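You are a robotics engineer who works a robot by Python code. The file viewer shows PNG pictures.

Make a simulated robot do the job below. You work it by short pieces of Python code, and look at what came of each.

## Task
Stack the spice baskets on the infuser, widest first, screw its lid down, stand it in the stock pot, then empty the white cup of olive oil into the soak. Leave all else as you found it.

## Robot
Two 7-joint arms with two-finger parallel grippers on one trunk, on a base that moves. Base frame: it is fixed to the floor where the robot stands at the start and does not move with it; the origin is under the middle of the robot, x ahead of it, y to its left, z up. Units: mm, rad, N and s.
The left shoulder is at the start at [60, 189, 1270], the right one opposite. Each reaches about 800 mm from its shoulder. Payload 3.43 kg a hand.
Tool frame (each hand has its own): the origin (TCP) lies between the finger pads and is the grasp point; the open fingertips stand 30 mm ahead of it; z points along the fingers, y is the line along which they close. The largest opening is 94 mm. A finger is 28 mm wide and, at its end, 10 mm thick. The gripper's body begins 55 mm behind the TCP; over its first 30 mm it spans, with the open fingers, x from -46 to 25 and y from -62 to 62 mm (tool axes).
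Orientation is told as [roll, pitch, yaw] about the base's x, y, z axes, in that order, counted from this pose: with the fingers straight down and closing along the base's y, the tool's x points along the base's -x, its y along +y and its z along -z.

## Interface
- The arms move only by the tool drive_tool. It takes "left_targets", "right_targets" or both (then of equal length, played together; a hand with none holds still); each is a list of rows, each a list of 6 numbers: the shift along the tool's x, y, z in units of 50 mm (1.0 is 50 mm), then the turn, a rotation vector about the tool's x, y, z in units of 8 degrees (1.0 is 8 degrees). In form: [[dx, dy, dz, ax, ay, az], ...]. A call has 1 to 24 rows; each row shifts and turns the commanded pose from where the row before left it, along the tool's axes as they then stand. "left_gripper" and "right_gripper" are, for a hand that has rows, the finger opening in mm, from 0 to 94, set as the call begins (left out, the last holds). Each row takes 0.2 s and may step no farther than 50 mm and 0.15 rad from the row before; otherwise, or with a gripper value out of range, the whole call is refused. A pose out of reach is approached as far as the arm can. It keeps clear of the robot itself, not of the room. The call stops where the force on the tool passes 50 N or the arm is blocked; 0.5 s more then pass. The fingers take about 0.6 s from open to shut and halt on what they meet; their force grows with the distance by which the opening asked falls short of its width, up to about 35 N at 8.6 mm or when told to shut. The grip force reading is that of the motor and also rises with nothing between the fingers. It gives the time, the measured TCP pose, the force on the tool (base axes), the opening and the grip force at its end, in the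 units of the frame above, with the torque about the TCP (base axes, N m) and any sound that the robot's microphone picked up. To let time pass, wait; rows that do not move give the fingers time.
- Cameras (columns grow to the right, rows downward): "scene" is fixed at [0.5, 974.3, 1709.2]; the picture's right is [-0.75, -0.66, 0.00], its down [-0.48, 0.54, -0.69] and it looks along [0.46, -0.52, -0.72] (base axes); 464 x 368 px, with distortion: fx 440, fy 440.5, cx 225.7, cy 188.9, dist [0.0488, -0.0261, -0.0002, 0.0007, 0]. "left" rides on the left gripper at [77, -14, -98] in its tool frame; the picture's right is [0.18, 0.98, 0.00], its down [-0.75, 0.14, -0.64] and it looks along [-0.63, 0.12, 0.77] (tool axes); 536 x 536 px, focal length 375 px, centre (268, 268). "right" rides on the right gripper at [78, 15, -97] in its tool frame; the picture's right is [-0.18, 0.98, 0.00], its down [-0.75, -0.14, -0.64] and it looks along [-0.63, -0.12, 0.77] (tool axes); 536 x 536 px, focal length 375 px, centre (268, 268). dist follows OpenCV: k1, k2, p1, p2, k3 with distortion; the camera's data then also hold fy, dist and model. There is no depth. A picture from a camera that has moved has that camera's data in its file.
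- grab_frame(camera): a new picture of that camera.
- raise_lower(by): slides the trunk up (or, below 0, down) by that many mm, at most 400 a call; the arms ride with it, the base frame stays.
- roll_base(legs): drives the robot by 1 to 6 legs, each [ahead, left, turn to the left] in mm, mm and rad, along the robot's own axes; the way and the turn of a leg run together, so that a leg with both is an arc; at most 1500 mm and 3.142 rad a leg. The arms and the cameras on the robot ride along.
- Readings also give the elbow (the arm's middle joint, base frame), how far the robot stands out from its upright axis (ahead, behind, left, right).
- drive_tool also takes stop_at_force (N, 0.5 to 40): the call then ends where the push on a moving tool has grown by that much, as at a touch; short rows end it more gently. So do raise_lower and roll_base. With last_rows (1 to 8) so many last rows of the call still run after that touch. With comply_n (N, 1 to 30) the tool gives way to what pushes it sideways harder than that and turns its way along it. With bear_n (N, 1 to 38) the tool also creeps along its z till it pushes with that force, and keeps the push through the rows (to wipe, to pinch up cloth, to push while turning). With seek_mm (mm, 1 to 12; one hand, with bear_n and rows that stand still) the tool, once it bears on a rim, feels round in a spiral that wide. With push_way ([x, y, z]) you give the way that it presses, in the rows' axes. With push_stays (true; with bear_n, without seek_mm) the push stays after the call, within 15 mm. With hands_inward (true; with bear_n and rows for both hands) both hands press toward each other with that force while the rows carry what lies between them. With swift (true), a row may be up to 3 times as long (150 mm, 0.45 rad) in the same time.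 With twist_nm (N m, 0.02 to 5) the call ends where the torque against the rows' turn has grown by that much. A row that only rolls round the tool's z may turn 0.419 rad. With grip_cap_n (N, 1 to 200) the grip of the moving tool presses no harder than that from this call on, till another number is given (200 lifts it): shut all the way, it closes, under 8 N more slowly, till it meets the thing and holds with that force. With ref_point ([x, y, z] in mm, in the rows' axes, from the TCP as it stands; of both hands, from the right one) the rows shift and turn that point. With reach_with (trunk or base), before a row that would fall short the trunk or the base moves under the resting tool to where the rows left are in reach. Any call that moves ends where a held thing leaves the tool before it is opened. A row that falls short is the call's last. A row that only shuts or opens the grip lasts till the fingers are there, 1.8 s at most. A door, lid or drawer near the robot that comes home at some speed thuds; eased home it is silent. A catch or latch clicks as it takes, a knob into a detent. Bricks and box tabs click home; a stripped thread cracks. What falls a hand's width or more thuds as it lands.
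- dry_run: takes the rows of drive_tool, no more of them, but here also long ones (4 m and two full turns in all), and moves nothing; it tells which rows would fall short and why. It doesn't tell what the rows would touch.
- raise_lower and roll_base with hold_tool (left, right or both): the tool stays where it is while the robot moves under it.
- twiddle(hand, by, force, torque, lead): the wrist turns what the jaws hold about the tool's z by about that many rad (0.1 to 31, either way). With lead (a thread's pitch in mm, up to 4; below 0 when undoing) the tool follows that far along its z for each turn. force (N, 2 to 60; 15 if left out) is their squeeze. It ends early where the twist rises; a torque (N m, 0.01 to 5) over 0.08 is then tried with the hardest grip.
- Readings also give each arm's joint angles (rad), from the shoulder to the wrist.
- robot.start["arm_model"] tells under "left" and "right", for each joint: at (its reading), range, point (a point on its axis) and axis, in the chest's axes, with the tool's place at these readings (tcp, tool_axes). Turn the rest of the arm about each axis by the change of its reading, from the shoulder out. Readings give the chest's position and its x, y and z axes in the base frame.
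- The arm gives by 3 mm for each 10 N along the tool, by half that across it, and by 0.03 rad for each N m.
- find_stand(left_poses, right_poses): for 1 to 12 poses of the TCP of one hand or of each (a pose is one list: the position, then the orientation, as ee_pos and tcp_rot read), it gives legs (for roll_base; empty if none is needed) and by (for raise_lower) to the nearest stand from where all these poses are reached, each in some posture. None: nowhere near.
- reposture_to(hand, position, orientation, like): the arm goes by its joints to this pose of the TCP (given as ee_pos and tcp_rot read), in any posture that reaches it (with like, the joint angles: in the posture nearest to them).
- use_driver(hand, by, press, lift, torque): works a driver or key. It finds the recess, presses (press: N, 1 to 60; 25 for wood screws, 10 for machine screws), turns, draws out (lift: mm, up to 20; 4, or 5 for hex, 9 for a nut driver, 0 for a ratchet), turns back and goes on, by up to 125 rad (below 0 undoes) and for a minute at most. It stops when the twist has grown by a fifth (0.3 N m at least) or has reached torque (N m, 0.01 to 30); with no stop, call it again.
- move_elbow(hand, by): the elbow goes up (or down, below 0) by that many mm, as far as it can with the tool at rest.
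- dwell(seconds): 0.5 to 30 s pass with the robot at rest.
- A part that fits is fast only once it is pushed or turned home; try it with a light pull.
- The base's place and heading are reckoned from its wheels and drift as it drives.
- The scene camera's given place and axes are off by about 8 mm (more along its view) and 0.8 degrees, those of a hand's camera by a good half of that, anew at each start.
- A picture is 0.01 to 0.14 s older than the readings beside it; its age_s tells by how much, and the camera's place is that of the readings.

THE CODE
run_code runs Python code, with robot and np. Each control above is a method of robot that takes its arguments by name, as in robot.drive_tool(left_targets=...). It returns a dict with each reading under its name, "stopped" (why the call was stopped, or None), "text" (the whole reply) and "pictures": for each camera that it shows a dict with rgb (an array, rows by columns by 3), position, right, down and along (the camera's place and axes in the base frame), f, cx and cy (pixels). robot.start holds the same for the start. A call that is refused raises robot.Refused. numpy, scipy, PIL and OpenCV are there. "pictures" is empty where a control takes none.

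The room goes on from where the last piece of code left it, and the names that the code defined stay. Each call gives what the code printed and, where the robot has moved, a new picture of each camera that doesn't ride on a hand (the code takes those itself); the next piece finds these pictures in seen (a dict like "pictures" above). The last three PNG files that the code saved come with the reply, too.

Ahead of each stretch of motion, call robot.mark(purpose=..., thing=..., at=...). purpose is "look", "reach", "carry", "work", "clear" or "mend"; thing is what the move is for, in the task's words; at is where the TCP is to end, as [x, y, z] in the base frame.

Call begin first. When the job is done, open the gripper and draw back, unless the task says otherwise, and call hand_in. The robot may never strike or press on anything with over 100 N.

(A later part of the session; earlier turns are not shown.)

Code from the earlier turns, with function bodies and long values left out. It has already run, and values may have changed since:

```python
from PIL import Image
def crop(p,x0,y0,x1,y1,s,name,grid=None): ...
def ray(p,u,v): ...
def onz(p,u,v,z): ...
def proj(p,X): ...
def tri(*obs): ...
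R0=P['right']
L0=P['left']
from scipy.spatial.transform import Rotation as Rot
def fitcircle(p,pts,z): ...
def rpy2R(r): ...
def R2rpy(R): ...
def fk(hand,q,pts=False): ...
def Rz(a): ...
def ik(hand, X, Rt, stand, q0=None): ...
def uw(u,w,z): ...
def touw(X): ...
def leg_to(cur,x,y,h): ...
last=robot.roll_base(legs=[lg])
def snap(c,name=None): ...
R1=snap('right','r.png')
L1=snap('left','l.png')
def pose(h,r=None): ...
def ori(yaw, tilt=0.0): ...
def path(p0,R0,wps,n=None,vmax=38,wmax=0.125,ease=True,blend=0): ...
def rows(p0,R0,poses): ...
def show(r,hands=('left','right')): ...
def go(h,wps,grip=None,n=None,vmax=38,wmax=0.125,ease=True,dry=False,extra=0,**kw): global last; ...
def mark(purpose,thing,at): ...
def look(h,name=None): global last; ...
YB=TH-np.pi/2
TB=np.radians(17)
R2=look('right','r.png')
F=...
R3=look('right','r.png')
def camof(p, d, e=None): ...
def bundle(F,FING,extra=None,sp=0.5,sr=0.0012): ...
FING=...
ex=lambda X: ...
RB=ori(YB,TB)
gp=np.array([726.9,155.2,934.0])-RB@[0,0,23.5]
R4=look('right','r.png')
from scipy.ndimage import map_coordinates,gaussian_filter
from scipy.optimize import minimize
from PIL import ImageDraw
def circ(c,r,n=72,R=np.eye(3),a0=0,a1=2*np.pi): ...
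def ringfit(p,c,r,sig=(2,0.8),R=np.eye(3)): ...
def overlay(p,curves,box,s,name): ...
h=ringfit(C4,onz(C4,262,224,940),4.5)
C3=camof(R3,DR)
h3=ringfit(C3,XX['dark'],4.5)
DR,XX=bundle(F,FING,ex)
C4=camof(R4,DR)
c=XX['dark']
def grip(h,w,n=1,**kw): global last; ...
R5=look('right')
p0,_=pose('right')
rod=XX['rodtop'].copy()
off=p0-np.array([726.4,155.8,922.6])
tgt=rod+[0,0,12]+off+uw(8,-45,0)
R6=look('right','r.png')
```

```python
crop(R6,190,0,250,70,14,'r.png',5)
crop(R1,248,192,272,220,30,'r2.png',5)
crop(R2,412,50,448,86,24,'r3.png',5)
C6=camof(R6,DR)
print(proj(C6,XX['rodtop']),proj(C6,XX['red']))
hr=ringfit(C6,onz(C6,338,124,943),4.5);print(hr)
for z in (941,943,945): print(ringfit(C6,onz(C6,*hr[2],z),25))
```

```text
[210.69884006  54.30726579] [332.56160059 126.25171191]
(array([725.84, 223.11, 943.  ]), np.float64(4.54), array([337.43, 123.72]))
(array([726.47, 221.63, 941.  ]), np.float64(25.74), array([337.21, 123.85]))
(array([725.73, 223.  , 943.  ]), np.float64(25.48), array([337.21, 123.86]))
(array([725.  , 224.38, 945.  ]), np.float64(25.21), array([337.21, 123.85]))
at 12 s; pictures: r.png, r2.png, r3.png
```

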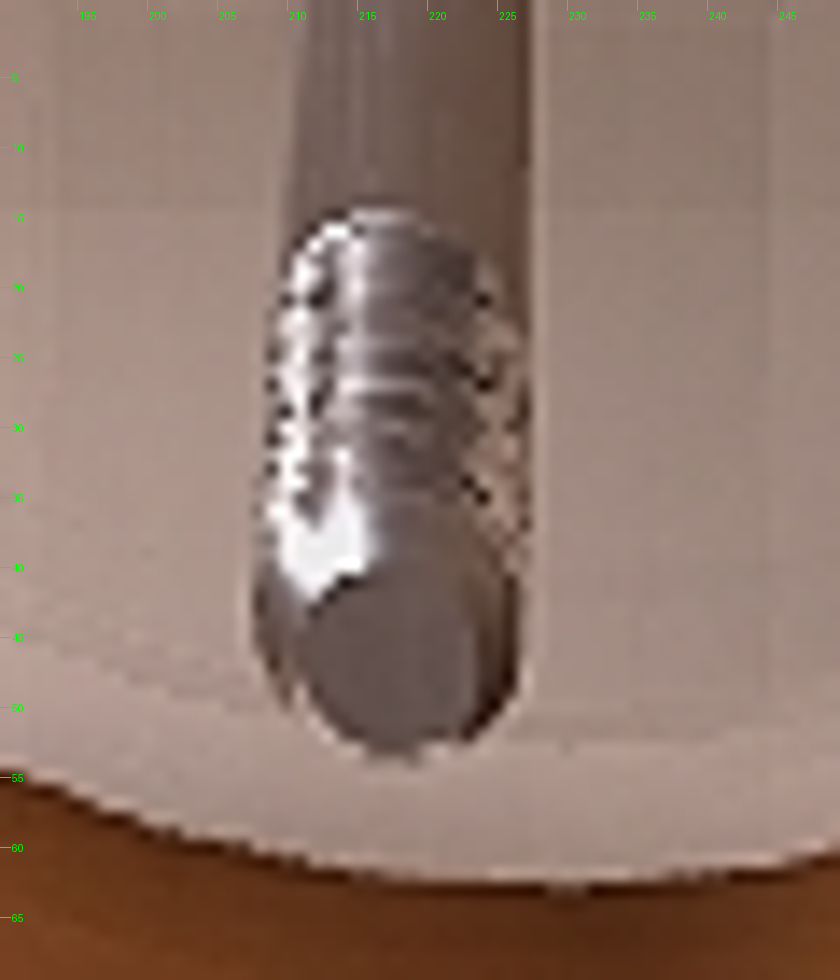

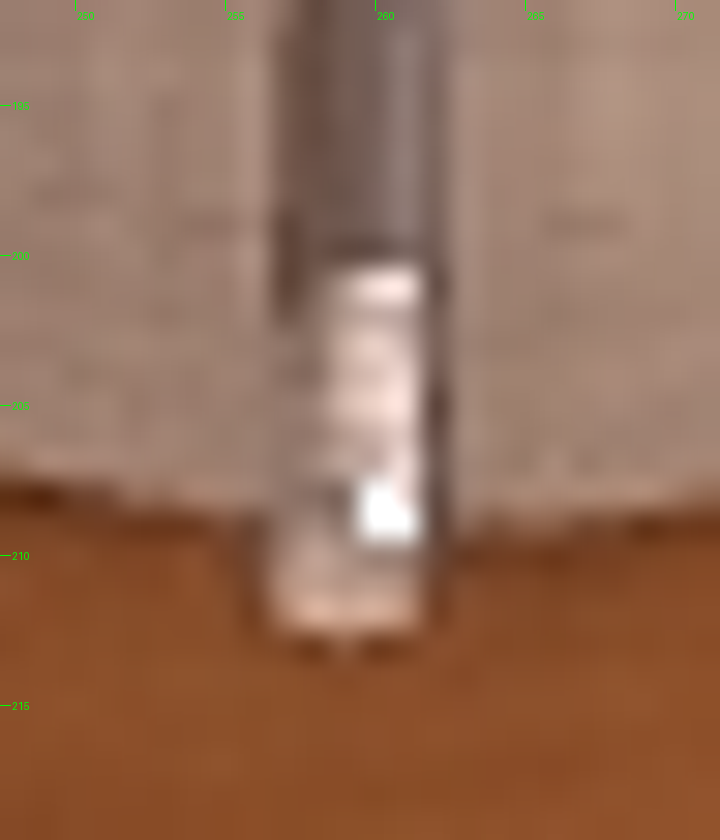

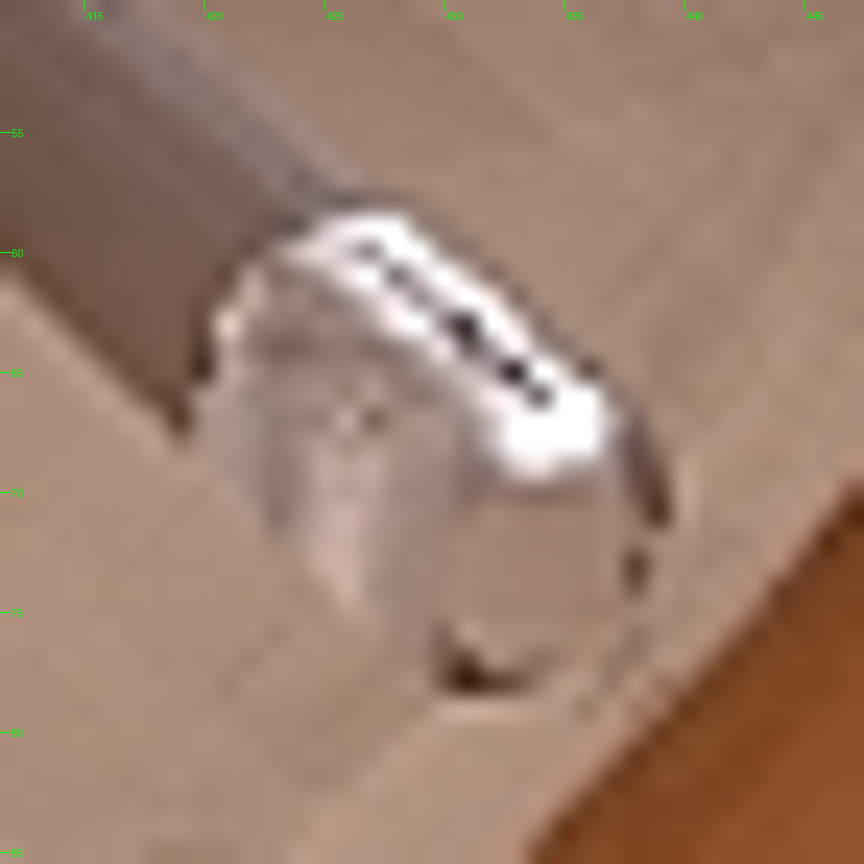

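```python
F['rodtop']=[(R1,259,210.9),(R2,433.6,73.2),(R6,217,46.9)]
F['red'].append((R6,337.3,123.8))
ex=lambda X:np.array([X['corner'][2]-X['corner2'][2],X['corner'][2]-X['b0'][2],X['b1'][2]-X['b2'][2],X['b1'][2]-X['b3'][2],*(X['b0']-X['b1'])[:2],X['red'][2]-X['dark'][2],X['green'][2]-X['dark'][2]])/0.7
DR,XX=bundle(F,FING,ex)
C4=camof(R4,DR);C5=camof(R5,DR);C6=camof(R6,DR)
zt=XX['dark'][2]
for C in (C4,C5):
    h=ringfit(C,onz(C,264,224,zt),4.6); print(h,ringfit(C,h[0],30.2), C['R'].T@(h[0]-C['tcp']))
hub_t=C5['R'].T@(h[0]-C5['tcp'])
h6=ringfit(C6,C6['tcp']+C6['R']@hub_t,4.6); print(h6,ringfit(C6,h6[0],30.2),C6['R'].T@(h6[0]-C6['tcp']))
overlay(C6,[circ(h6[0],30.1),circ(h6[0]-[0,0,20],30.6),circ(h6[0],4.5,16),circ(XX['rodtop'],2,12),circ(XX['rodtop']-[0,0,88],50,144),circ(XX['rodtop']-[0,0,1.5],3,12)],(120,0,400,290),4,'r.png')
```

```text
cost 28.9 n 43 d [-7.2385e+00  1.0811e+00  4.1110e-01  1.8000e-03 -2.4000e-03 -6.0000e-04] sd [0.8525 0.4697 1.3256 0.0026 0.0026 0.003 ] fg [14.   1.3 30.1]
[[ 8.040e-02 -4.770e-02 -1.714e-01 -4.000e-04 -3.000e-04  1.000e-04]
 [ 6.700e-03  2.399e-01  3.836e-01  7.000e-04 -1.000e-04 -3.000e-04]
 [ 1.994e-01 -2.449e-01  1.679e-01 -2.000e-04 -1.000e-04  2.000e-04]
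 [-3.314e-01 -1.358e-01 -1.641e-01  1.000e-04  4.000e-04 -1.000e-04]
 [ 4.490e-02  1.886e-01 -2.160e-01  0.000e+00 -0.000e+00  0.000e+00]]
lid [657.7 121.1 934.8] [0.5 0.9 1.5] [[0.3, -0.1], [-0.2, 0.1], [0.0, 0.0]]
green [637.9 184.3 942.1] [0.6 0.8 1.5] [[0.2, 0.1], [-0.1, -0.0]]
red [725.  222.1 942. ] [0.6 0.9 1.4] [[-0.1, -0.0], [0.1, 0.5], [-0.3, -0.2]]
rodtop [ 654.2  293.6 1012.3] [0.5 0.7 1.2] [[0.2, -0.5], [0.1, 0.1], [0.1, 0.1]]
corner [642.1  25.2 921.9] [0.7 1.4 1.7] [[-0.1, 0.3], [-0.0, -0.3]]
corner2 [717.6 379.  921.6] [1.1 1.3 1.8] [[-0.6, 0.2], [0.2, -0.2]]
dark [726.6 155.2 942.1] [0.4 1.  1.3] [[0.2, -0.0], [-0.1, 0.2], [0.0, -0.1]]
b1 [729.  105.  959.5] [0.5 1.1 1.4] [[-0.3, -0.1], [0.1, 0.1]]
b2 [739.4  66.9 959.6] [0.6 1.3 1.5] [[0.0, -0.3], [0.1, 0.1]]
b3 [767.2 116.2 959.5] [0.7 1.2 1.5] [[-0.1, 0.1], [-0.0, -0.1]]
b0 [728.9 104.4 922.2] [0.6 1.1 1.6] [[0.2, -0.0], [-0.0, -0.2]]
fing [[-1.1, 0.2], [-1.0, 0.8], [1.0, -0.4], [0.8, 1.1], [1.5, -0.3], [1.1, -0.4], [-1.3, 0.5], [-1.0, -1.5]]
(array([726.57, 154.66, 942.1 ]), np.float64(4.6), array([261.89, 224.39])) (array([726.59, 154.71, 942.1 ]), np.float64(30.22), array([261.97, 224.3 ])) [-2.3948369  -0.04705141 15.88971499]
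(array([727.6 , 154.62, 942.1 ]), np.float64(4.61), array([265.51, 223.43])) (array([727.62, 154.58, 942.1 ]), np.float64(30.44), array([265.55, 223.51])) [-2.51929117  1.21682685 16.47297497]
(array([ 673.55,  250.03, 1046.07]), np.float64(4.7), array([265.57, 223.44])) (array([ 673.59,  249.95, 1046.07]), np.float64(31.02), array([265.63, 223.58])) [-4.68261425  0.79849908 17.13393776]
at 12 s; pictures: r.png
```

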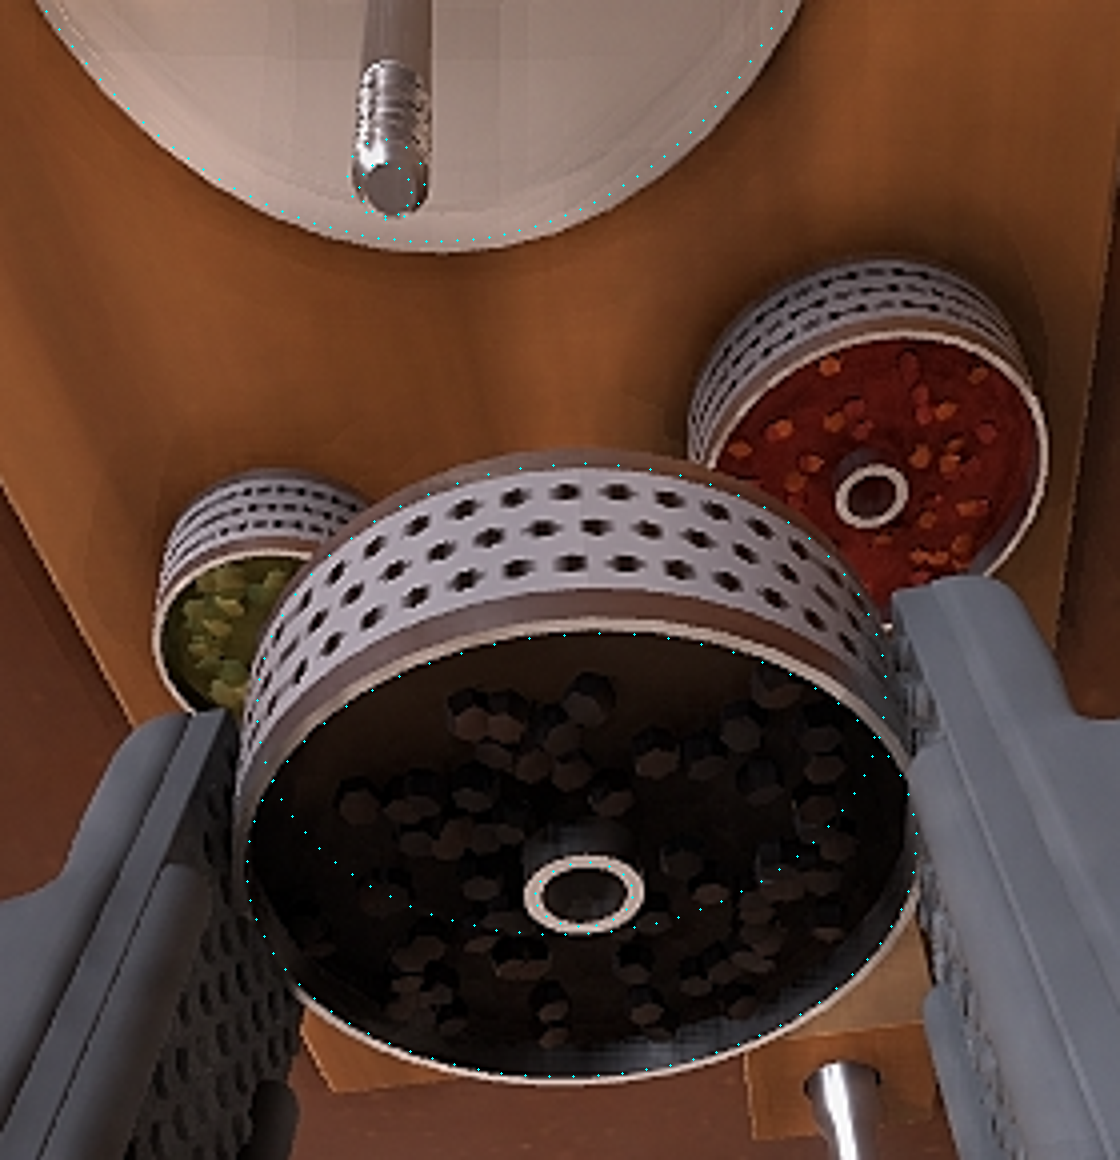

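```python
r=robot.grab_frame(camera='right'); print(r.keys()); print(r['text'])
R0['tcp'],R0['R']=pose('right',robot.start)
for n,p in dict(R0=R0,R1=R1,R2=R2,R3=R3,R4=R4,R5=R5,R6=R6).items():
    M=np.stack([p['right'],p['down'],p['along']],1)
    print(n,(p['R'].T@(p['position']-p['tcp'])).round(2),Rot.from_matrix(p['R'].T@M).as_rotvec().round(4))
print(r['pictures']['right']['position'],R6['position'])
```

```text
dict_keys(['stopped', 'text', 'taken', 'pictures'])
taken
R0 [ 78.1   15.   -96.12] [-0.5045 -0.6076  1.6735]
R1 [ 78.14  14.51 -97.01] [-0.5075 -0.6081  1.6766]
R2 [ 76.1   13.68 -95.63] [-0.5035 -0.6105  1.676 ]
R3 [ 77.78  13.58 -98.42] [-0.5063 -0.6095  1.6743]
R4 [ 77.64  14.44 -96.99] [-0.5087 -0.6075  1.6765]
R5 [ 77.51  14.47 -97.14] [-0.5067 -0.6063  1.6764]
R6 [ 76.86  14.53 -98.67] [-0.5056 -0.6082  1.675 ]
[ 652.8  360.6 1133.2] [ 652.8  360.6 1133.2]
at 12 s; pictures: none, as the robot has not moved
```

```python
MNT={}
def mount_from(ps):
    t=np.mean([p['R'].T@(p['position']-p['tcp']) for p in ps],0)
    M=Rot.from_matrix([p['R'].T@np.stack([p['right'],p['down'],p['along']],1) for p in ps]).mean().as_matrix()
    return t,M
L0['tcp'],L0['R']=pose('left',robot.start)
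MNT['right']=mount_from([R0,R1,R4,R5]); MNT['left']=mount_from([L0,L1]); print(MNT['right'][0],MNT['left'][0])
def settcp(p,h):
    t,M=MNT[h]; p['R']=Rot.from_matrix(np.stack([p['right'],p['down'],p['along']],1)@M.T).as_matrix(); p['tcp']=p['position']-p['R']@t
for p in (R1,R2,R3,R4,R5,R6): settcp(p,'right')
def look(h,name=None):
    p=robot.grab_frame(camera=h)['pictures'][h]; settcp(p,h)
    last[h+'_ee_pos']=p['tcp'].round(2).tolist(); last[h+'_tcp_rot']=R2rpy(p['R']).round(5).tolist()
    if name: Image.fromarray(p['rgb']).resize((1072,1072),Image.BICUBIC).save(name)
    return p
DR,XX=bundle(F,FING,ex)
zt=XX['dark'][2]
for p in (R2,R3,R4,R5):
    C=camof(p,DR); h=ringfit(C,XX['dark'],4.6); rr=ringfit(C,h[0],30.2); print(h,rr,(C['R'].T@(rr[0]-C['tcp'])).round(2))
def heldfit(p,D,c_t,r0,R=np.eye(3)):
    # place a ring of known radius r0 by sliding along its ray
    C=camof(p,D); c=C['tcp']+C['R']@c_t
    for _ in range(3):
        c,r,uv=ringfit(C,c,r0,R=R); c=C['position']+(c-C['position'])*r0/r
    return c,C['R'].T@(c-C['tcp'])
for r0 in (30.2,30.35):
    c,ct=heldfit(R6,DR,np.array([-2.5,1,16.3]),r0); print(r0,c.round(2),ct.round(2),(XX['rodtop']-c).round(2))
print(R6['tcp'],R2rpy(R6['R']),R2rpy(R5['R']),R2rpy(R4['R']))
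```

```text
[ 77.85061119  14.6060836  -96.81497109] [ 76.69407294 -14.20844275 -98.12629238]
cost 25.0 n 43 d [-9.0888e+00 -4.2250e-01  7.7580e-01  1.6000e-03  2.1000e-03 -1.0000e-03] sd [0.8469 0.4683 1.3261 0.0026 0.0026 0.003 ] fg [13.9  1.1 30.3]
[[ 3.600e-03 -1.662e-01 -2.687e-01 -3.000e-04 -1.000e-04 -1.000e-04]
 [-3.543e-01  5.582e-01  4.085e-01  7.000e-04  1.000e-04 -0.000e+00]
 [ 2.657e-01 -1.902e-01  1.240e-01 -2.000e-04 -1.000e-04  2.000e-04]
 [ 5.860e-02 -3.884e-01 -4.870e-02  0.000e+00  3.000e-04 -2.000e-04]
 [ 2.650e-02  1.867e-01 -2.150e-01  0.000e+00 -0.000e+00  0.000e+00]]
lid [657.  120.7 935.9] [0.5 0.9 1.5] [[0.3, -0.1], [-0.1, 0.0], [0.0, 0.1]]
green [637.5 183.4 942.8] [0.6 0.8 1.5] [[0.1, 0.0], [-0.1, 0.0]]
red [724.  221.1 942.7] [0.6 0.9 1.4] [[-0.1, -0.0], [0.2, 0.5], [-0.4, -0.2]]
rodtop [ 653.7  292.  1013.1] [0.5 0.7 1.2] [[-0.0, -0.5], [0.2, -0.1], [0.2, 0.1]]
corner [641.6  25.1 922.7] [0.7 1.4 1.7] [[-0.0, 0.3], [-0.1, -0.2]]
corner2 [716.5 377.1 922.5] [1.1 1.3 1.8] [[-0.5, 0.2], [0.2, -0.2]]
dark [725.4 154.4 942.8] [0.4 1.  1.3] [[0.1, -0.0], [-0.0, 0.1], [0.0, -0.1]]
b1 [727.8 104.8 960.3] [0.5 1.1 1.4] [[-0.4, -0.1], [0.1, 0.0]]
b2 [738.2  67.  960.4] [0.6 1.3 1.5] [[0.0, -0.3], [0.1, 0.1]]
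b3 [765.7 115.9 960.3] [0.7 1.2 1.5] [[-0.1, 0.2], [-0.0, -0.1]]
b0 [727.8 104.1 923. ] [0.6 1.1 1.6] [[0.2, 0.0], [-0.0, -0.2]]
fing [[0.2, 0.3], [-0.3, 0.4], [-0.4, 0.2], [-0.5, 0.9], [0.0, -0.2], [-0.1, 0.5], [-0.0, -0.1], [0.2, -1.2]]
(array([725.87, 153.73, 942.82]), np.float64(4.44), array([254.06, 202.6 ])) (array([725.86, 153.76, 942.82]), np.float64(29.49), array([254.09, 202.57])) [-90.06 -27.52 188.54]
(array([725.13, 154.65, 942.82]), np.float64(4.5), array([275.14,  65.27])) (array([725.14, 154.64, 942.82]), np.float64(29.65), array([275.15,  65.28])) [ 23.58   9.63 128.02]
(array([725.44, 153.95, 942.82]), np.float64(4.53), array([261.85, 224.38])) (array([725.47, 154.02, 942.82]), np.float64(29.81), array([261.96, 224.26])) [-2.54 -1.22 15.55]
(array([726.47, 153.93, 942.82]), np.float64(4.55), array([265.51, 223.42])) (array([726.47, 153.9 , 942.82]), np.float64(29.99), array([265.5 , 223.47])) [-2.820e+00 -1.000e-02  1.615e+01]
30.2 [ 672.25  250.58 1047.88] [-3.38 -0.06 16.98] [-18.59  41.38 -34.79]
30.35 [ 672.34  250.07 1047.44] [-3.74 -0.13 17.55] [-18.68  41.89 -34.35]
[ 669.82931355  258.37474695 1063.1486325 ] [ 0.00147989 -0.29468537 -1.26571247] [ 8.50894109e-04 -2.98237191e-01 -1.27225038e+00] [-5.97069006e-04 -2.97263526e-01 -1.27158046e+00]
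at 12 s; pictures: none, as the robot has not moved
```

```python
c,ct=heldfit(R6,DR,np.array([-2.5,0,15.5]),29.8); print(c,ct)
rod=XX['rodtop'].copy()
p0,Rn=pose('right')
above=rod+[0,0,20+6]-RB@ct
go('right',[(above,RB)],vmax=20)
R7=look('right'); print('hub over rod',(R7['tcp']+R7['R']@ct-rod).round(2),R2rpy(R7['R']))
```

```text
[ 672.02  251.93 1049.04] [-2.41412277  0.1307911  15.4771537 ]
t 12.9 stopped None
right [652.3, 298.1, 1053.5] uw [ 711.5   89.9 1053.5] [0.003, -0.296, -1.266] F [-0.2, 0.2, -0.6] T [-0.04, -0.02, 0.02] w 57.9 gf 20.8 q [-0.588, 0.773, 0.312, 1.316, -0.309, 0.925, 2.36]
  > right joints allow a turn about the tool's z of: [0.524, -5.236]
hub over rod [-0.34 -1.28 27.14] [ 5.27730310e-04 -2.93564531e-01 -1.26632082e+00]
at 13 s; pictures: scene
```

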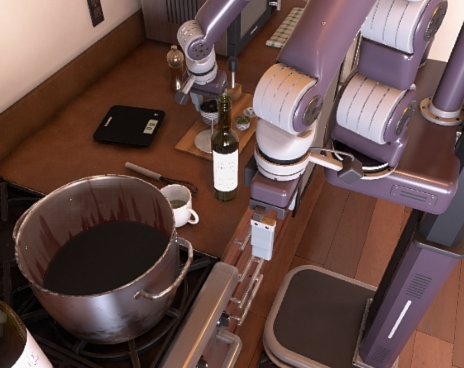

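```python
p0,Rn=pose('right'); print(above,p0)
a=p0+[0.3,1.0,-3]
ps=[(a,RB)]+[(a+[0,0,-4*i],RB) for i in range(1,7)]
last=robot.drive_tool(right_targets=rows(p0,Rn,ps),stop_at_force=4); show(last,('right',))
R8=look('right','r.png'); print('hub over rod',(R8['tcp']+R8['R']@ct-rod).round(2))
```

```text
[ 651.49665887  298.44414988 1053.18868788] [ 651.15  297.12 1054.35]
t 14.6 stopped None
right [651.6, 297.6, 1027.3] uw [ 710.7   89.6 1027.3] [-0.008, -0.3, -1.27] F [0.0, 0.0, -0.6] T [-0.04, 0.04, -0.03] w 57.9 gf 20.8 q [-0.586, 0.838, 0.319, 1.276, -0.309, 0.906, 2.374]
  > right joints allow a turn about the tool's z of: [0.524, -5.411]
hub over rod [1.17 0.49 1.15]
at 15 s; pictures: scene, r.png
```

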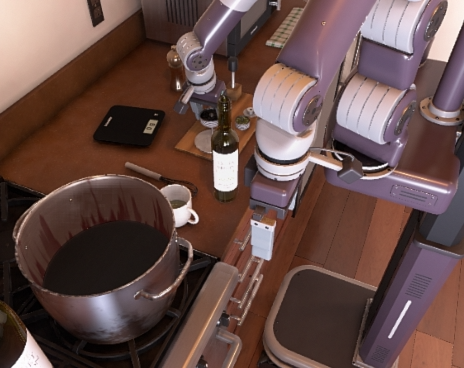

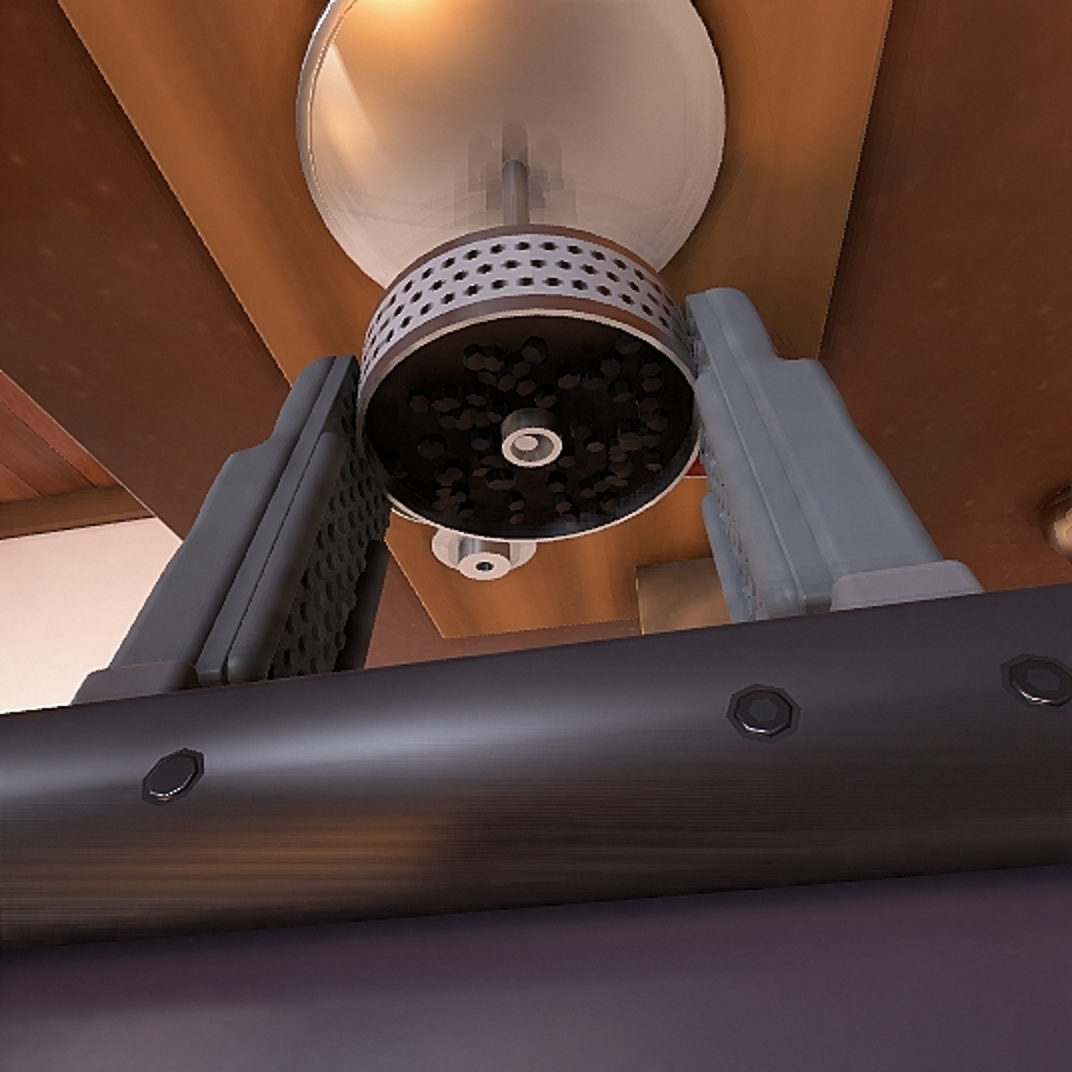

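```python
p0,Rn=pose('right')
a=p0+uw(-0.7,0,0)
ps=[(a+[0,0,-5*i],RB) for i in range(1,13)]+[(a+[0,0,-60-2*i],RB) for i in range(1,7)]
last=robot.drive_tool(right_targets=rows(p0,Rn,ps),stop_at_force=3); show(last,('right',))
R9=look('right','r.png'); print('hub',(R9['tcp']+R9['R']@ct).round(2))
```

```text
t 18.5 stopped stopped in row 17 (right hand): the force on the tool changed by as much as was asked; the commanded pose now lies on the row's line, as far along as the tool got
right [651.7, 299.3, 962.0] uw [711.3  91.2 962. ] [0.005, -0.293, -1.26] F [0.0, -0.6, 0.2] T [0.04, -0.01, 0.04] w 57.9 gf 20.7 q [-0.592, 0.976, 0.36, 1.203, -0.349, 0.794, 2.419]
  > right joints allow a turn about the tool's z of: [0.524, -5.411]
  > stopped in row 17 (right hand): the force on the tool changed by as much as was asked; the commanded pose now lies on the row's line, as far along as the tool got
hub [653.56 293.53 948.16]
at 18 s; pictures: scene, r.png
```

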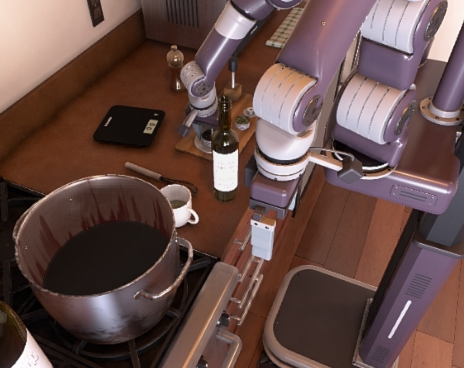

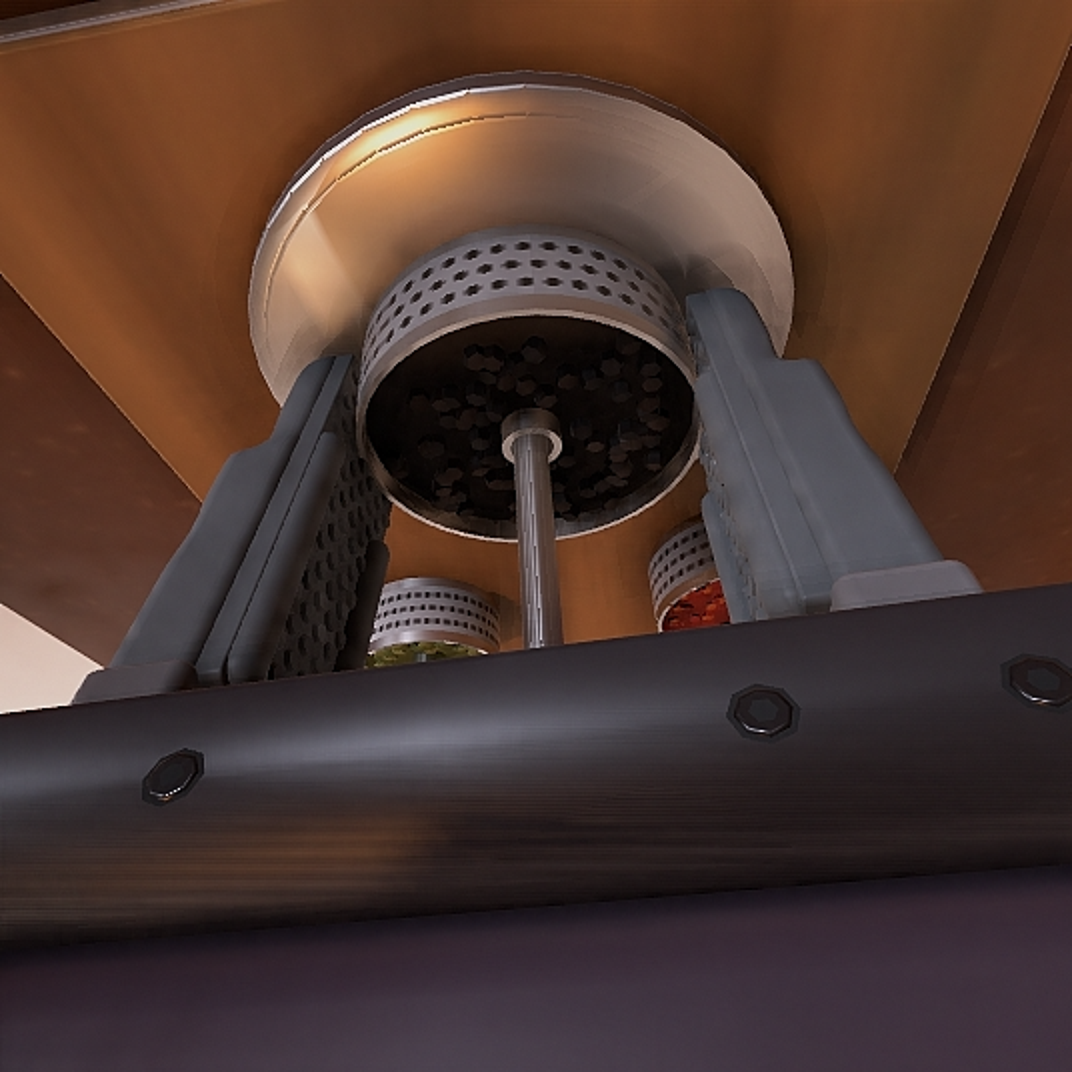

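```python
RV=ori(YB,0)
p0,Rn=pose('right')
mark('clear','widest spice basket',p0+[0,0,45])
grip('right',70)
red=XX['red'].copy(); ZB=922.8
gp=np.array([red[0],red[1],ZB+32])
mark('reach','middle spice basket',gp)
go('right',[(p0+[0,0,42],RB),(p0+uw(14,-50,56),ori(YB,0.15)),(gp+[0,0,32],RV)],vmax=28)
R10=look('right','r.png')
C=camof(R10,DR); h=ringfit(C,red,4.5); rr=ringfit(C,h[0],25); print(h,rr)
overlay(C,[circ(rr[0],rr[1]),circ(rr[0]-[0,0,20],rr[1]+.5)],(150,50,400,290),4,'r2.png')
```

```text
t 19.0 stopped None
right [652.4, 298.8, 961.5] uw [711.8  90.5 961.5] [0.005, -0.295, -1.26] F [-1.1, -0.4, -0.4] T [0.0, 0.03, 0.0] w 70.0 gf 0.0 q [-0.59, 0.974, 0.361, 1.204, -0.351, 0.794, 2.419]
  > right joints allow a turn about the tool's z of: [0.524, -5.411]
t 20.9 stopped None
right [722.8, 222.2, 988.2] uw [756.2  -3.6 988.2] [0.002, -0.004, -1.271] F [0.0, -0.8, 0.1] T [-0.01, 0.0, 0.01] w 70.0 gf 0.0 q [-0.248, 0.824, 0.394, 1.337, -0.005, 0.585, 1.82]
  > right joints allow a turn about the tool's z of: [1.047, -4.712]
(array([724.12, 223.09, 942.66]), np.float64(4.49), array([265.16, 176.31])) (array([724.15, 223.05, 942.66]), np.float64(25.09), array([265.22, 176.41]))
at 21 s; pictures: scene, r.png, r2.png
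```

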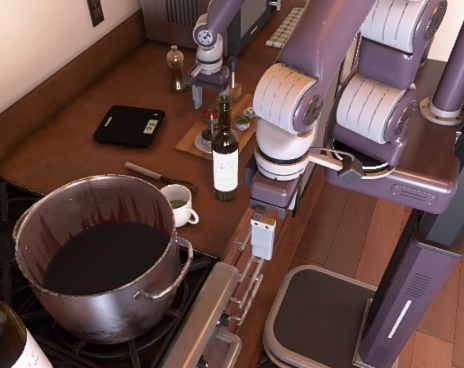

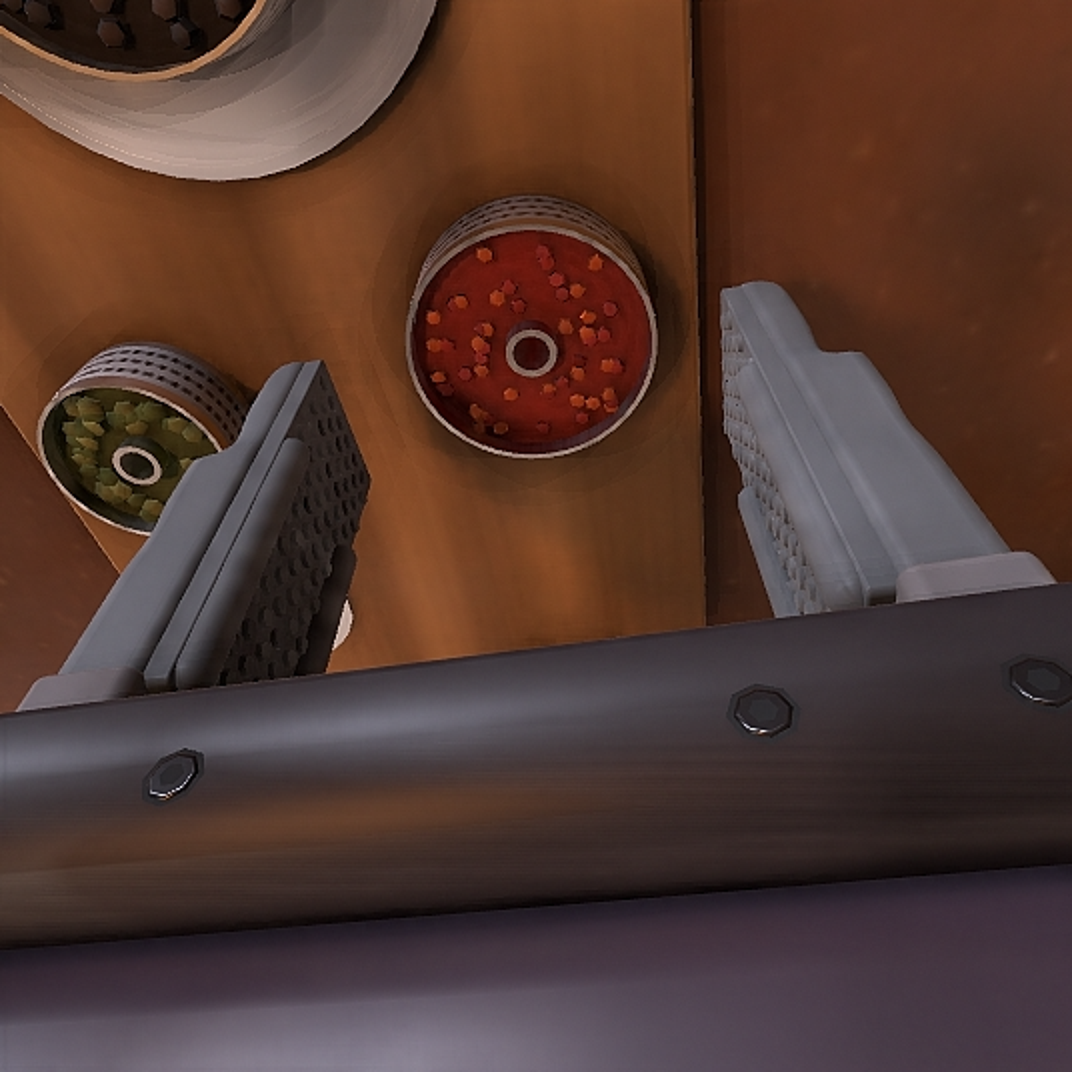

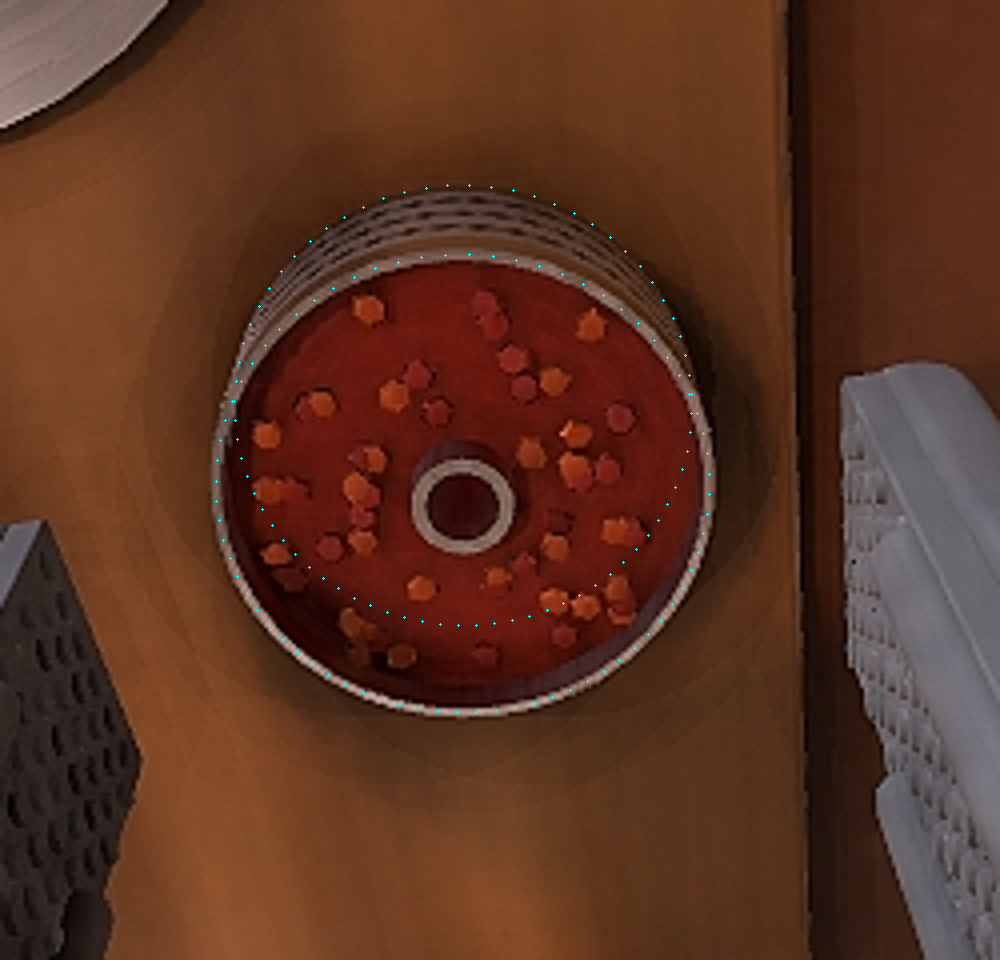

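```python
hg=ringfit(C,XX['green'],4.5); print(hg,ringfit(C,hg[0],20.5))
F['red'].append((R10,*h[2])); F['green'].append((R10,*hg[2]))
DR,XX=bundle(F,FING,ex)
C=camof(R10,DR); red=ringfit(C,XX['red'],25)[0]; ZB=XX['red'][2]-19.5
gp=np.array([red[0],red[1],ZB+32.5]); print(gp)
go('right',[(gp,RV)],vmax=16)
R11=look('right')
grip('right',0,grip_cap_n=20)
R12=look('right')
for p in (R11,R12):
    C=camof(p,DR); h=ringfit(C,XX['red'],4.5); rr=ringfit(C,h[0],25); print(h,rr,(C['R'].T@(rr[0]-C['tcp'])).round(2))
ct=C['R'].T@(rr[0]-C['tcp'])
rod=XX['rodtop'].copy(); p0,_=pose('right')
mark('carry','middle spice basket',np.array([*rod[:2],968])-RV@ct)
tgt=rod+[0,0,20+12]-RV@ct+uw(6,-32,0)
go('right',[(p0+[0,0,30],RV),(p0+uw(-10,15,85),RV),(tgt,RV)],vmax=28)
R13=look('right','r.png')
```

```text
(array([637.92, 185.25, 942.82]), np.float64(4.45), array([ 67.93, 232.46])) (array([637.81, 185.36, 942.82]), np.float64(20.4), array([ 67.64, 232.25]))
cost 30.4 n 47 d [-8.7472e+00 -7.5670e-01 -4.9610e-01 -2.0000e-04  2.7000e-03 -3.5000e-03] sd [0.8241 0.4212 1.2045 0.0023 0.0025 0.0027] fg [13.9  1.4 29.9]
[[ 1.190e-02 -7.170e-02 -1.922e-01 -2.000e-04 -2.000e-04  1.000e-04]
 [-2.972e-01  7.276e-01  3.878e-01  8.000e-04  0.000e+00 -0.000e+00]
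 [ 2.076e-01 -1.470e-01  6.960e-02 -1.000e-04 -1.000e-04  2.000e-04]
 [-4.400e-02 -6.920e-01  3.807e-01 -2.000e-04  1.000e-04  0.000e+00]
 [ 3.670e-02 -1.874e-01 -2.260e-01  2.000e-04  4.000e-04 -1.000e-04]
 [ 8.500e-02  3.706e-01 -4.198e-01  0.000e+00 -0.000e+00  0.000e+00]]
lid [656.9 121.3 936.6] [0.5 0.8 1.4] [[0.2, -0.1], [-0.1, 0.0], [0.0, 0.1]]
green [637.4 184.  943.3] [0.5 0.6 1.1] [[0.1, 0.0], [-0.0, 0.0], [-0.0, 0.1]]
red [724.1 222.1 943. ] [0.4 0.7 1.3] [[0.0, 0.1], [0.4, 0.5], [-0.4, -0.4], [-0.0, 0.3]]
rodtop [ 653.4  292.7 1013.7] [0.5 0.7 1.1] [[0.0, -0.6], [0.2, -0.1], [0.2, 0.2]]
corner [641.7  25.8 923.5] [0.7 1.3 1.6] [[-0.1, 0.3], [-0.0, -0.2]]
corner2 [715.9 378.2 923.3] [1.1 1.2 1.7] [[-0.5, 0.3], [0.1, -0.2]]
dark [725.4 155.1 943.4] [0.4 0.8 1.2] [[-0.0, -0.1], [-0.0, 0.2], [0.0, -0.2]]
b1 [727.9 105.5 961.1] [0.5 1.  1.4] [[-0.3, -0.0], [0.1, 0.0]]
b2 [738.3  67.8 961.1] [0.6 1.2 1.4] [[0.0, -0.2], [0.1, 0.1]]
b3 [765.7 116.7 961.1] [0.7 1.  1.4] [[-0.1, 0.2], [-0.0, -0.2]]
b0 [727.8 104.9 923.7] [0.6 1.  1.6] [[0.1, 0.0], [-0.0, -0.2]]
fing [[0.2, -0.0], [-0.4, 0.3], [-0.5, 0.4], [-0.7, 1.0], [0.0, -0.4], [-0.3, 0.3], [0.1, -0.0], [0.1, -1.2]]
[724.14       223.05       956.03841127]
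t 22.1 stopped None
right [722.9, 222.1, 955.7] uw [756.2  -3.7 955.7] [0.002, -0.006, -1.271] F [-0.1, -0.1, 0.7] T [0.01, 0.02, -0.01] w 70.0 gf 0.0 q [-0.25, 0.904, 0.408, 1.288, -0.009, 0.539, 1.826]
  > right joints allow a turn about the tool's z of: [1.047, -4.712]
t 23.8 stopped None
right [722.9, 222.5, 956.2] uw [756.4  -3.3 956.2] [-0.001, -0.001, -1.269] F [0.5, -0.2, 1.1] T [0.01, -0.01, 0.0] w 48.1 gf 20.1 q [-0.248, 0.904, 0.407, 1.286, 0.0, 0.545, 1.815]
  > right joints allow a turn about the tool's z of: [1.047, -4.712]
(array([724.09, 222.91, 943.04]), np.float64(4.52), array([264.57, 221.71])) (array([724.11, 222.94, 943.04]), np.float64(25.41), array([264.63, 221.65])) [-0.58  0.08 13.25]
(array([722.97, 222.57, 943.04]), np.float64(4.55), array([264.55, 221.45])) (array([722.95, 222.53, 943.04]), np.float64(25.46), array([264.47, 221.54])) [-7.700e-01 -1.000e-02  1.363e+01]
t 25.7 stopped None
right [667.8, 263.8, 1056.6] uw [ 716.1   52.5 1056.6] [0.001, -0.001, -1.269] F [0.2, -0.9, -0.9] T [0.02, 0.01, 0.03] w 48.1 gf 20.1 q [-0.393, 0.607, 0.394, 1.484, 0.0, 0.654, 1.96]
  > right joints allow a turn about the tool's z of: [1.047, -4.887]
at 26 s; pictures: scene, r.png
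```

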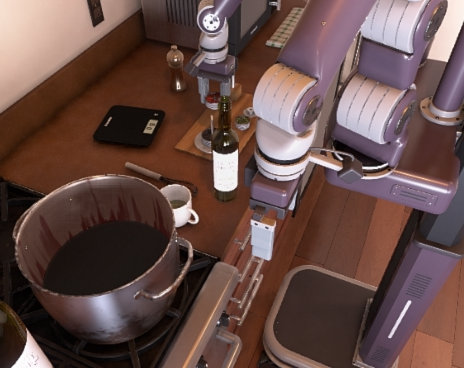

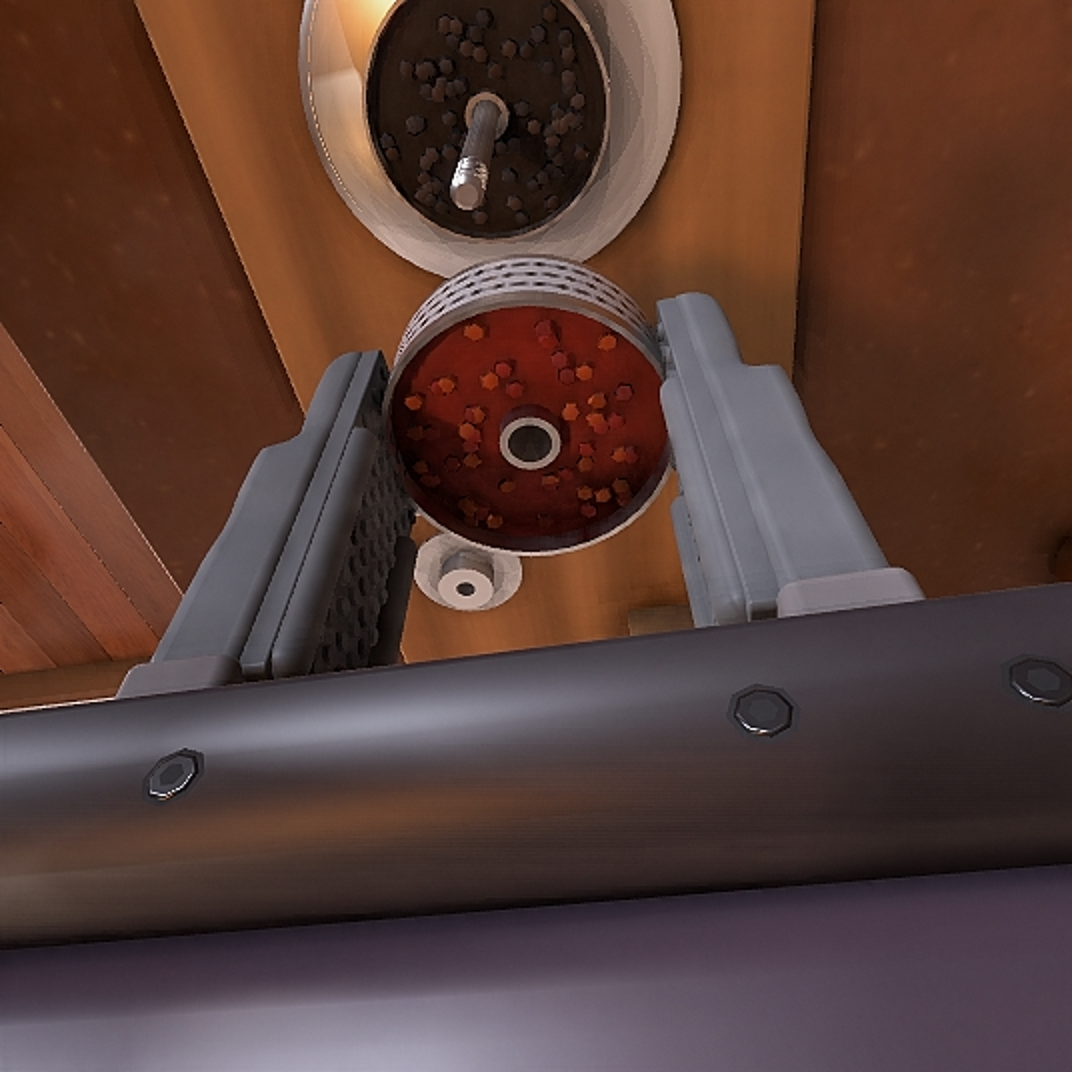

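```python
crop(R13,215,65,260,115,20,'r.png',5)
C=camof(R13,DR)
print(proj(C,XX['rodtop']))
hd=ringfit(C,[*XX['rodtop'][:2],948],29.8); print('dark',hd)
c,ct=heldfit(R13,DR,ct,25.3); print(c,ct)
```

```text
[232.20081195  98.44188178]
dark (array([654.79, 298.83, 948.  ]), np.float64(43.52), array([245.82,  45.78]))
[ 666.66  270.26 1055.49] [7.07504537 0.20432284 4.20899572]
at 26 s; pictures: r.png
```

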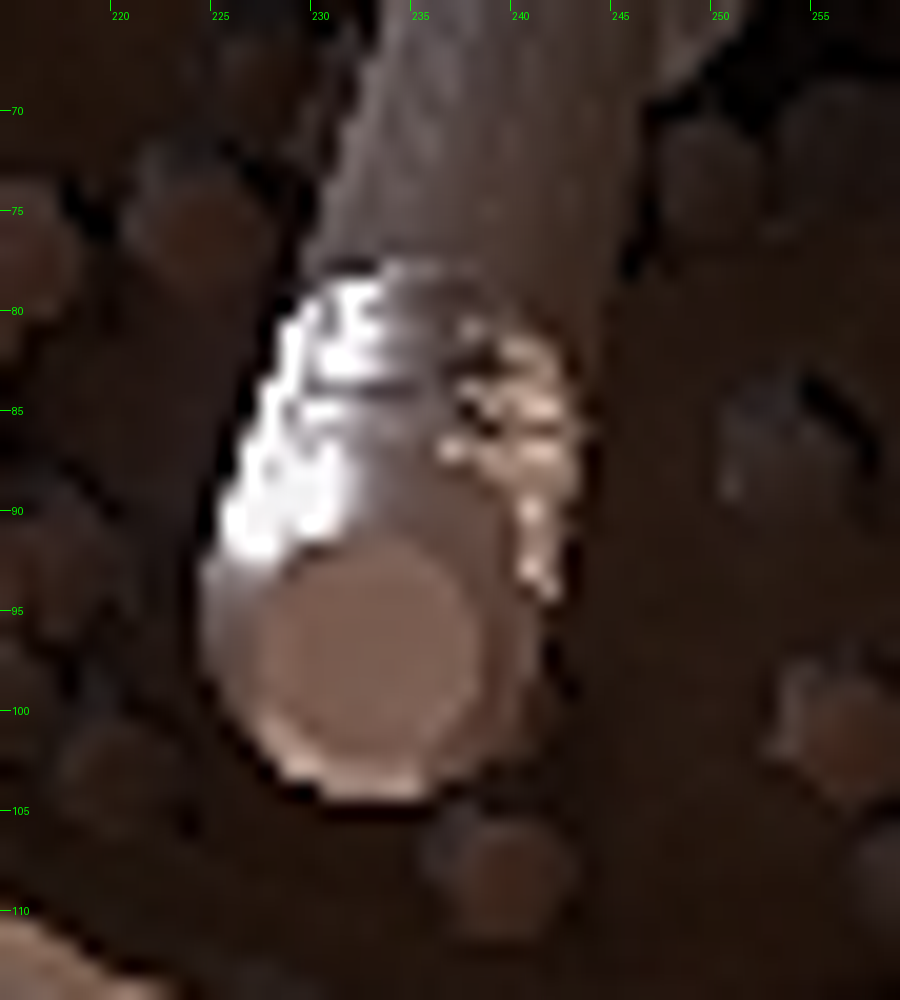

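```python
def hub_t(p,zt,guess):
    C=camof(p,DR); h=ringfit(C,C['tcp']+C['R']@np.array([*guess,zt]),4.5,sig=(1.0,0.7)); return h[0],C['R'].T@(h[0]-C['tcp']),h[1],h[2]
c,ct,r_,uv=hub_t(R13,13.1,(-0.5,0)); print(c,ct,r_,uv)
tip=onz(C,233.0,97.2,1013.6); print(tip)
dl=tip-c; print(dl)
assert abs(ct[0])<2 and abs(ct[1])<1
def rel(h,R,steps,**kw):
    # steps: base-frame shifts, one per row, hand keeps its orientation R
    global last
    last=robot.drive_tool(**{h+'_targets':[[*map(float,R.T@np.array(s,float)/50),0,0,0] for s in steps]},**kw); show(last,(h,)); return last
d1=np.array([dl[0],dl[1],dl[2]+20+5])
rel('right',RV,[d1*.3,d1*.45,d1*.25,[0,0,0]])
rel('right',RV,[[0,0,-3]]*3+[[0,0,-5]]*11+[[0,0,-2]]*6,stop_at_force=3)
R14=look('right','r.png'); print('hub',(R14['tcp']+R14['R']@ct).round(2))
```

```text
[ 668.76  263.07 1046.61] [-0.40289835  0.0980855  13.0988535 ] 4.51 [264.59 221.46]
[ 653.61990726  293.11487204 1013.6       ]
[-15.14009274  30.04487204 -33.01      ]
t 26.9 stopped None
right [654.9, 294.1, 1049.1] uw [ 712.8   85.3 1049.1] [-0.001, -0.001, -1.269] F [0.0, -1.1, -0.6] T [0.0, 0.0, -0.03] w 48.1 gf 20.1 q [-0.466, 0.653, 0.384, 1.438, 0.0, 0.665, 2.032]
  > right joints allow a turn about the tool's z of: [0.873, -4.887]
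t 28.1 stopped stopped in row 4 (right hand): the force on the tool changed by as much as was asked; the commanded pose now lies on the row's line, as far along as the tool got
right [654.5, 295.5, 1044.5] uw [ 712.9   86.7 1044.5] [0.001, -0.001, -1.269] F [-1.0, -0.1, 0.4] T [0.0, 0.0, -0.01] w 48.1 gf 20.4 q [-0.466, 0.667, 0.389, 1.431, 0.0, 0.656, 2.033]
  > right joints allow a turn about the tool's z of: [0.873, -4.887]
  > stopped in row 4 (right hand): the force on the tool changed by as much as was asked; the commanded pose now lies on the row's line, as far along as the tool got
hub [ 653.85  294.89 1031.39]
at 28 s; pictures: scene, r.png
```

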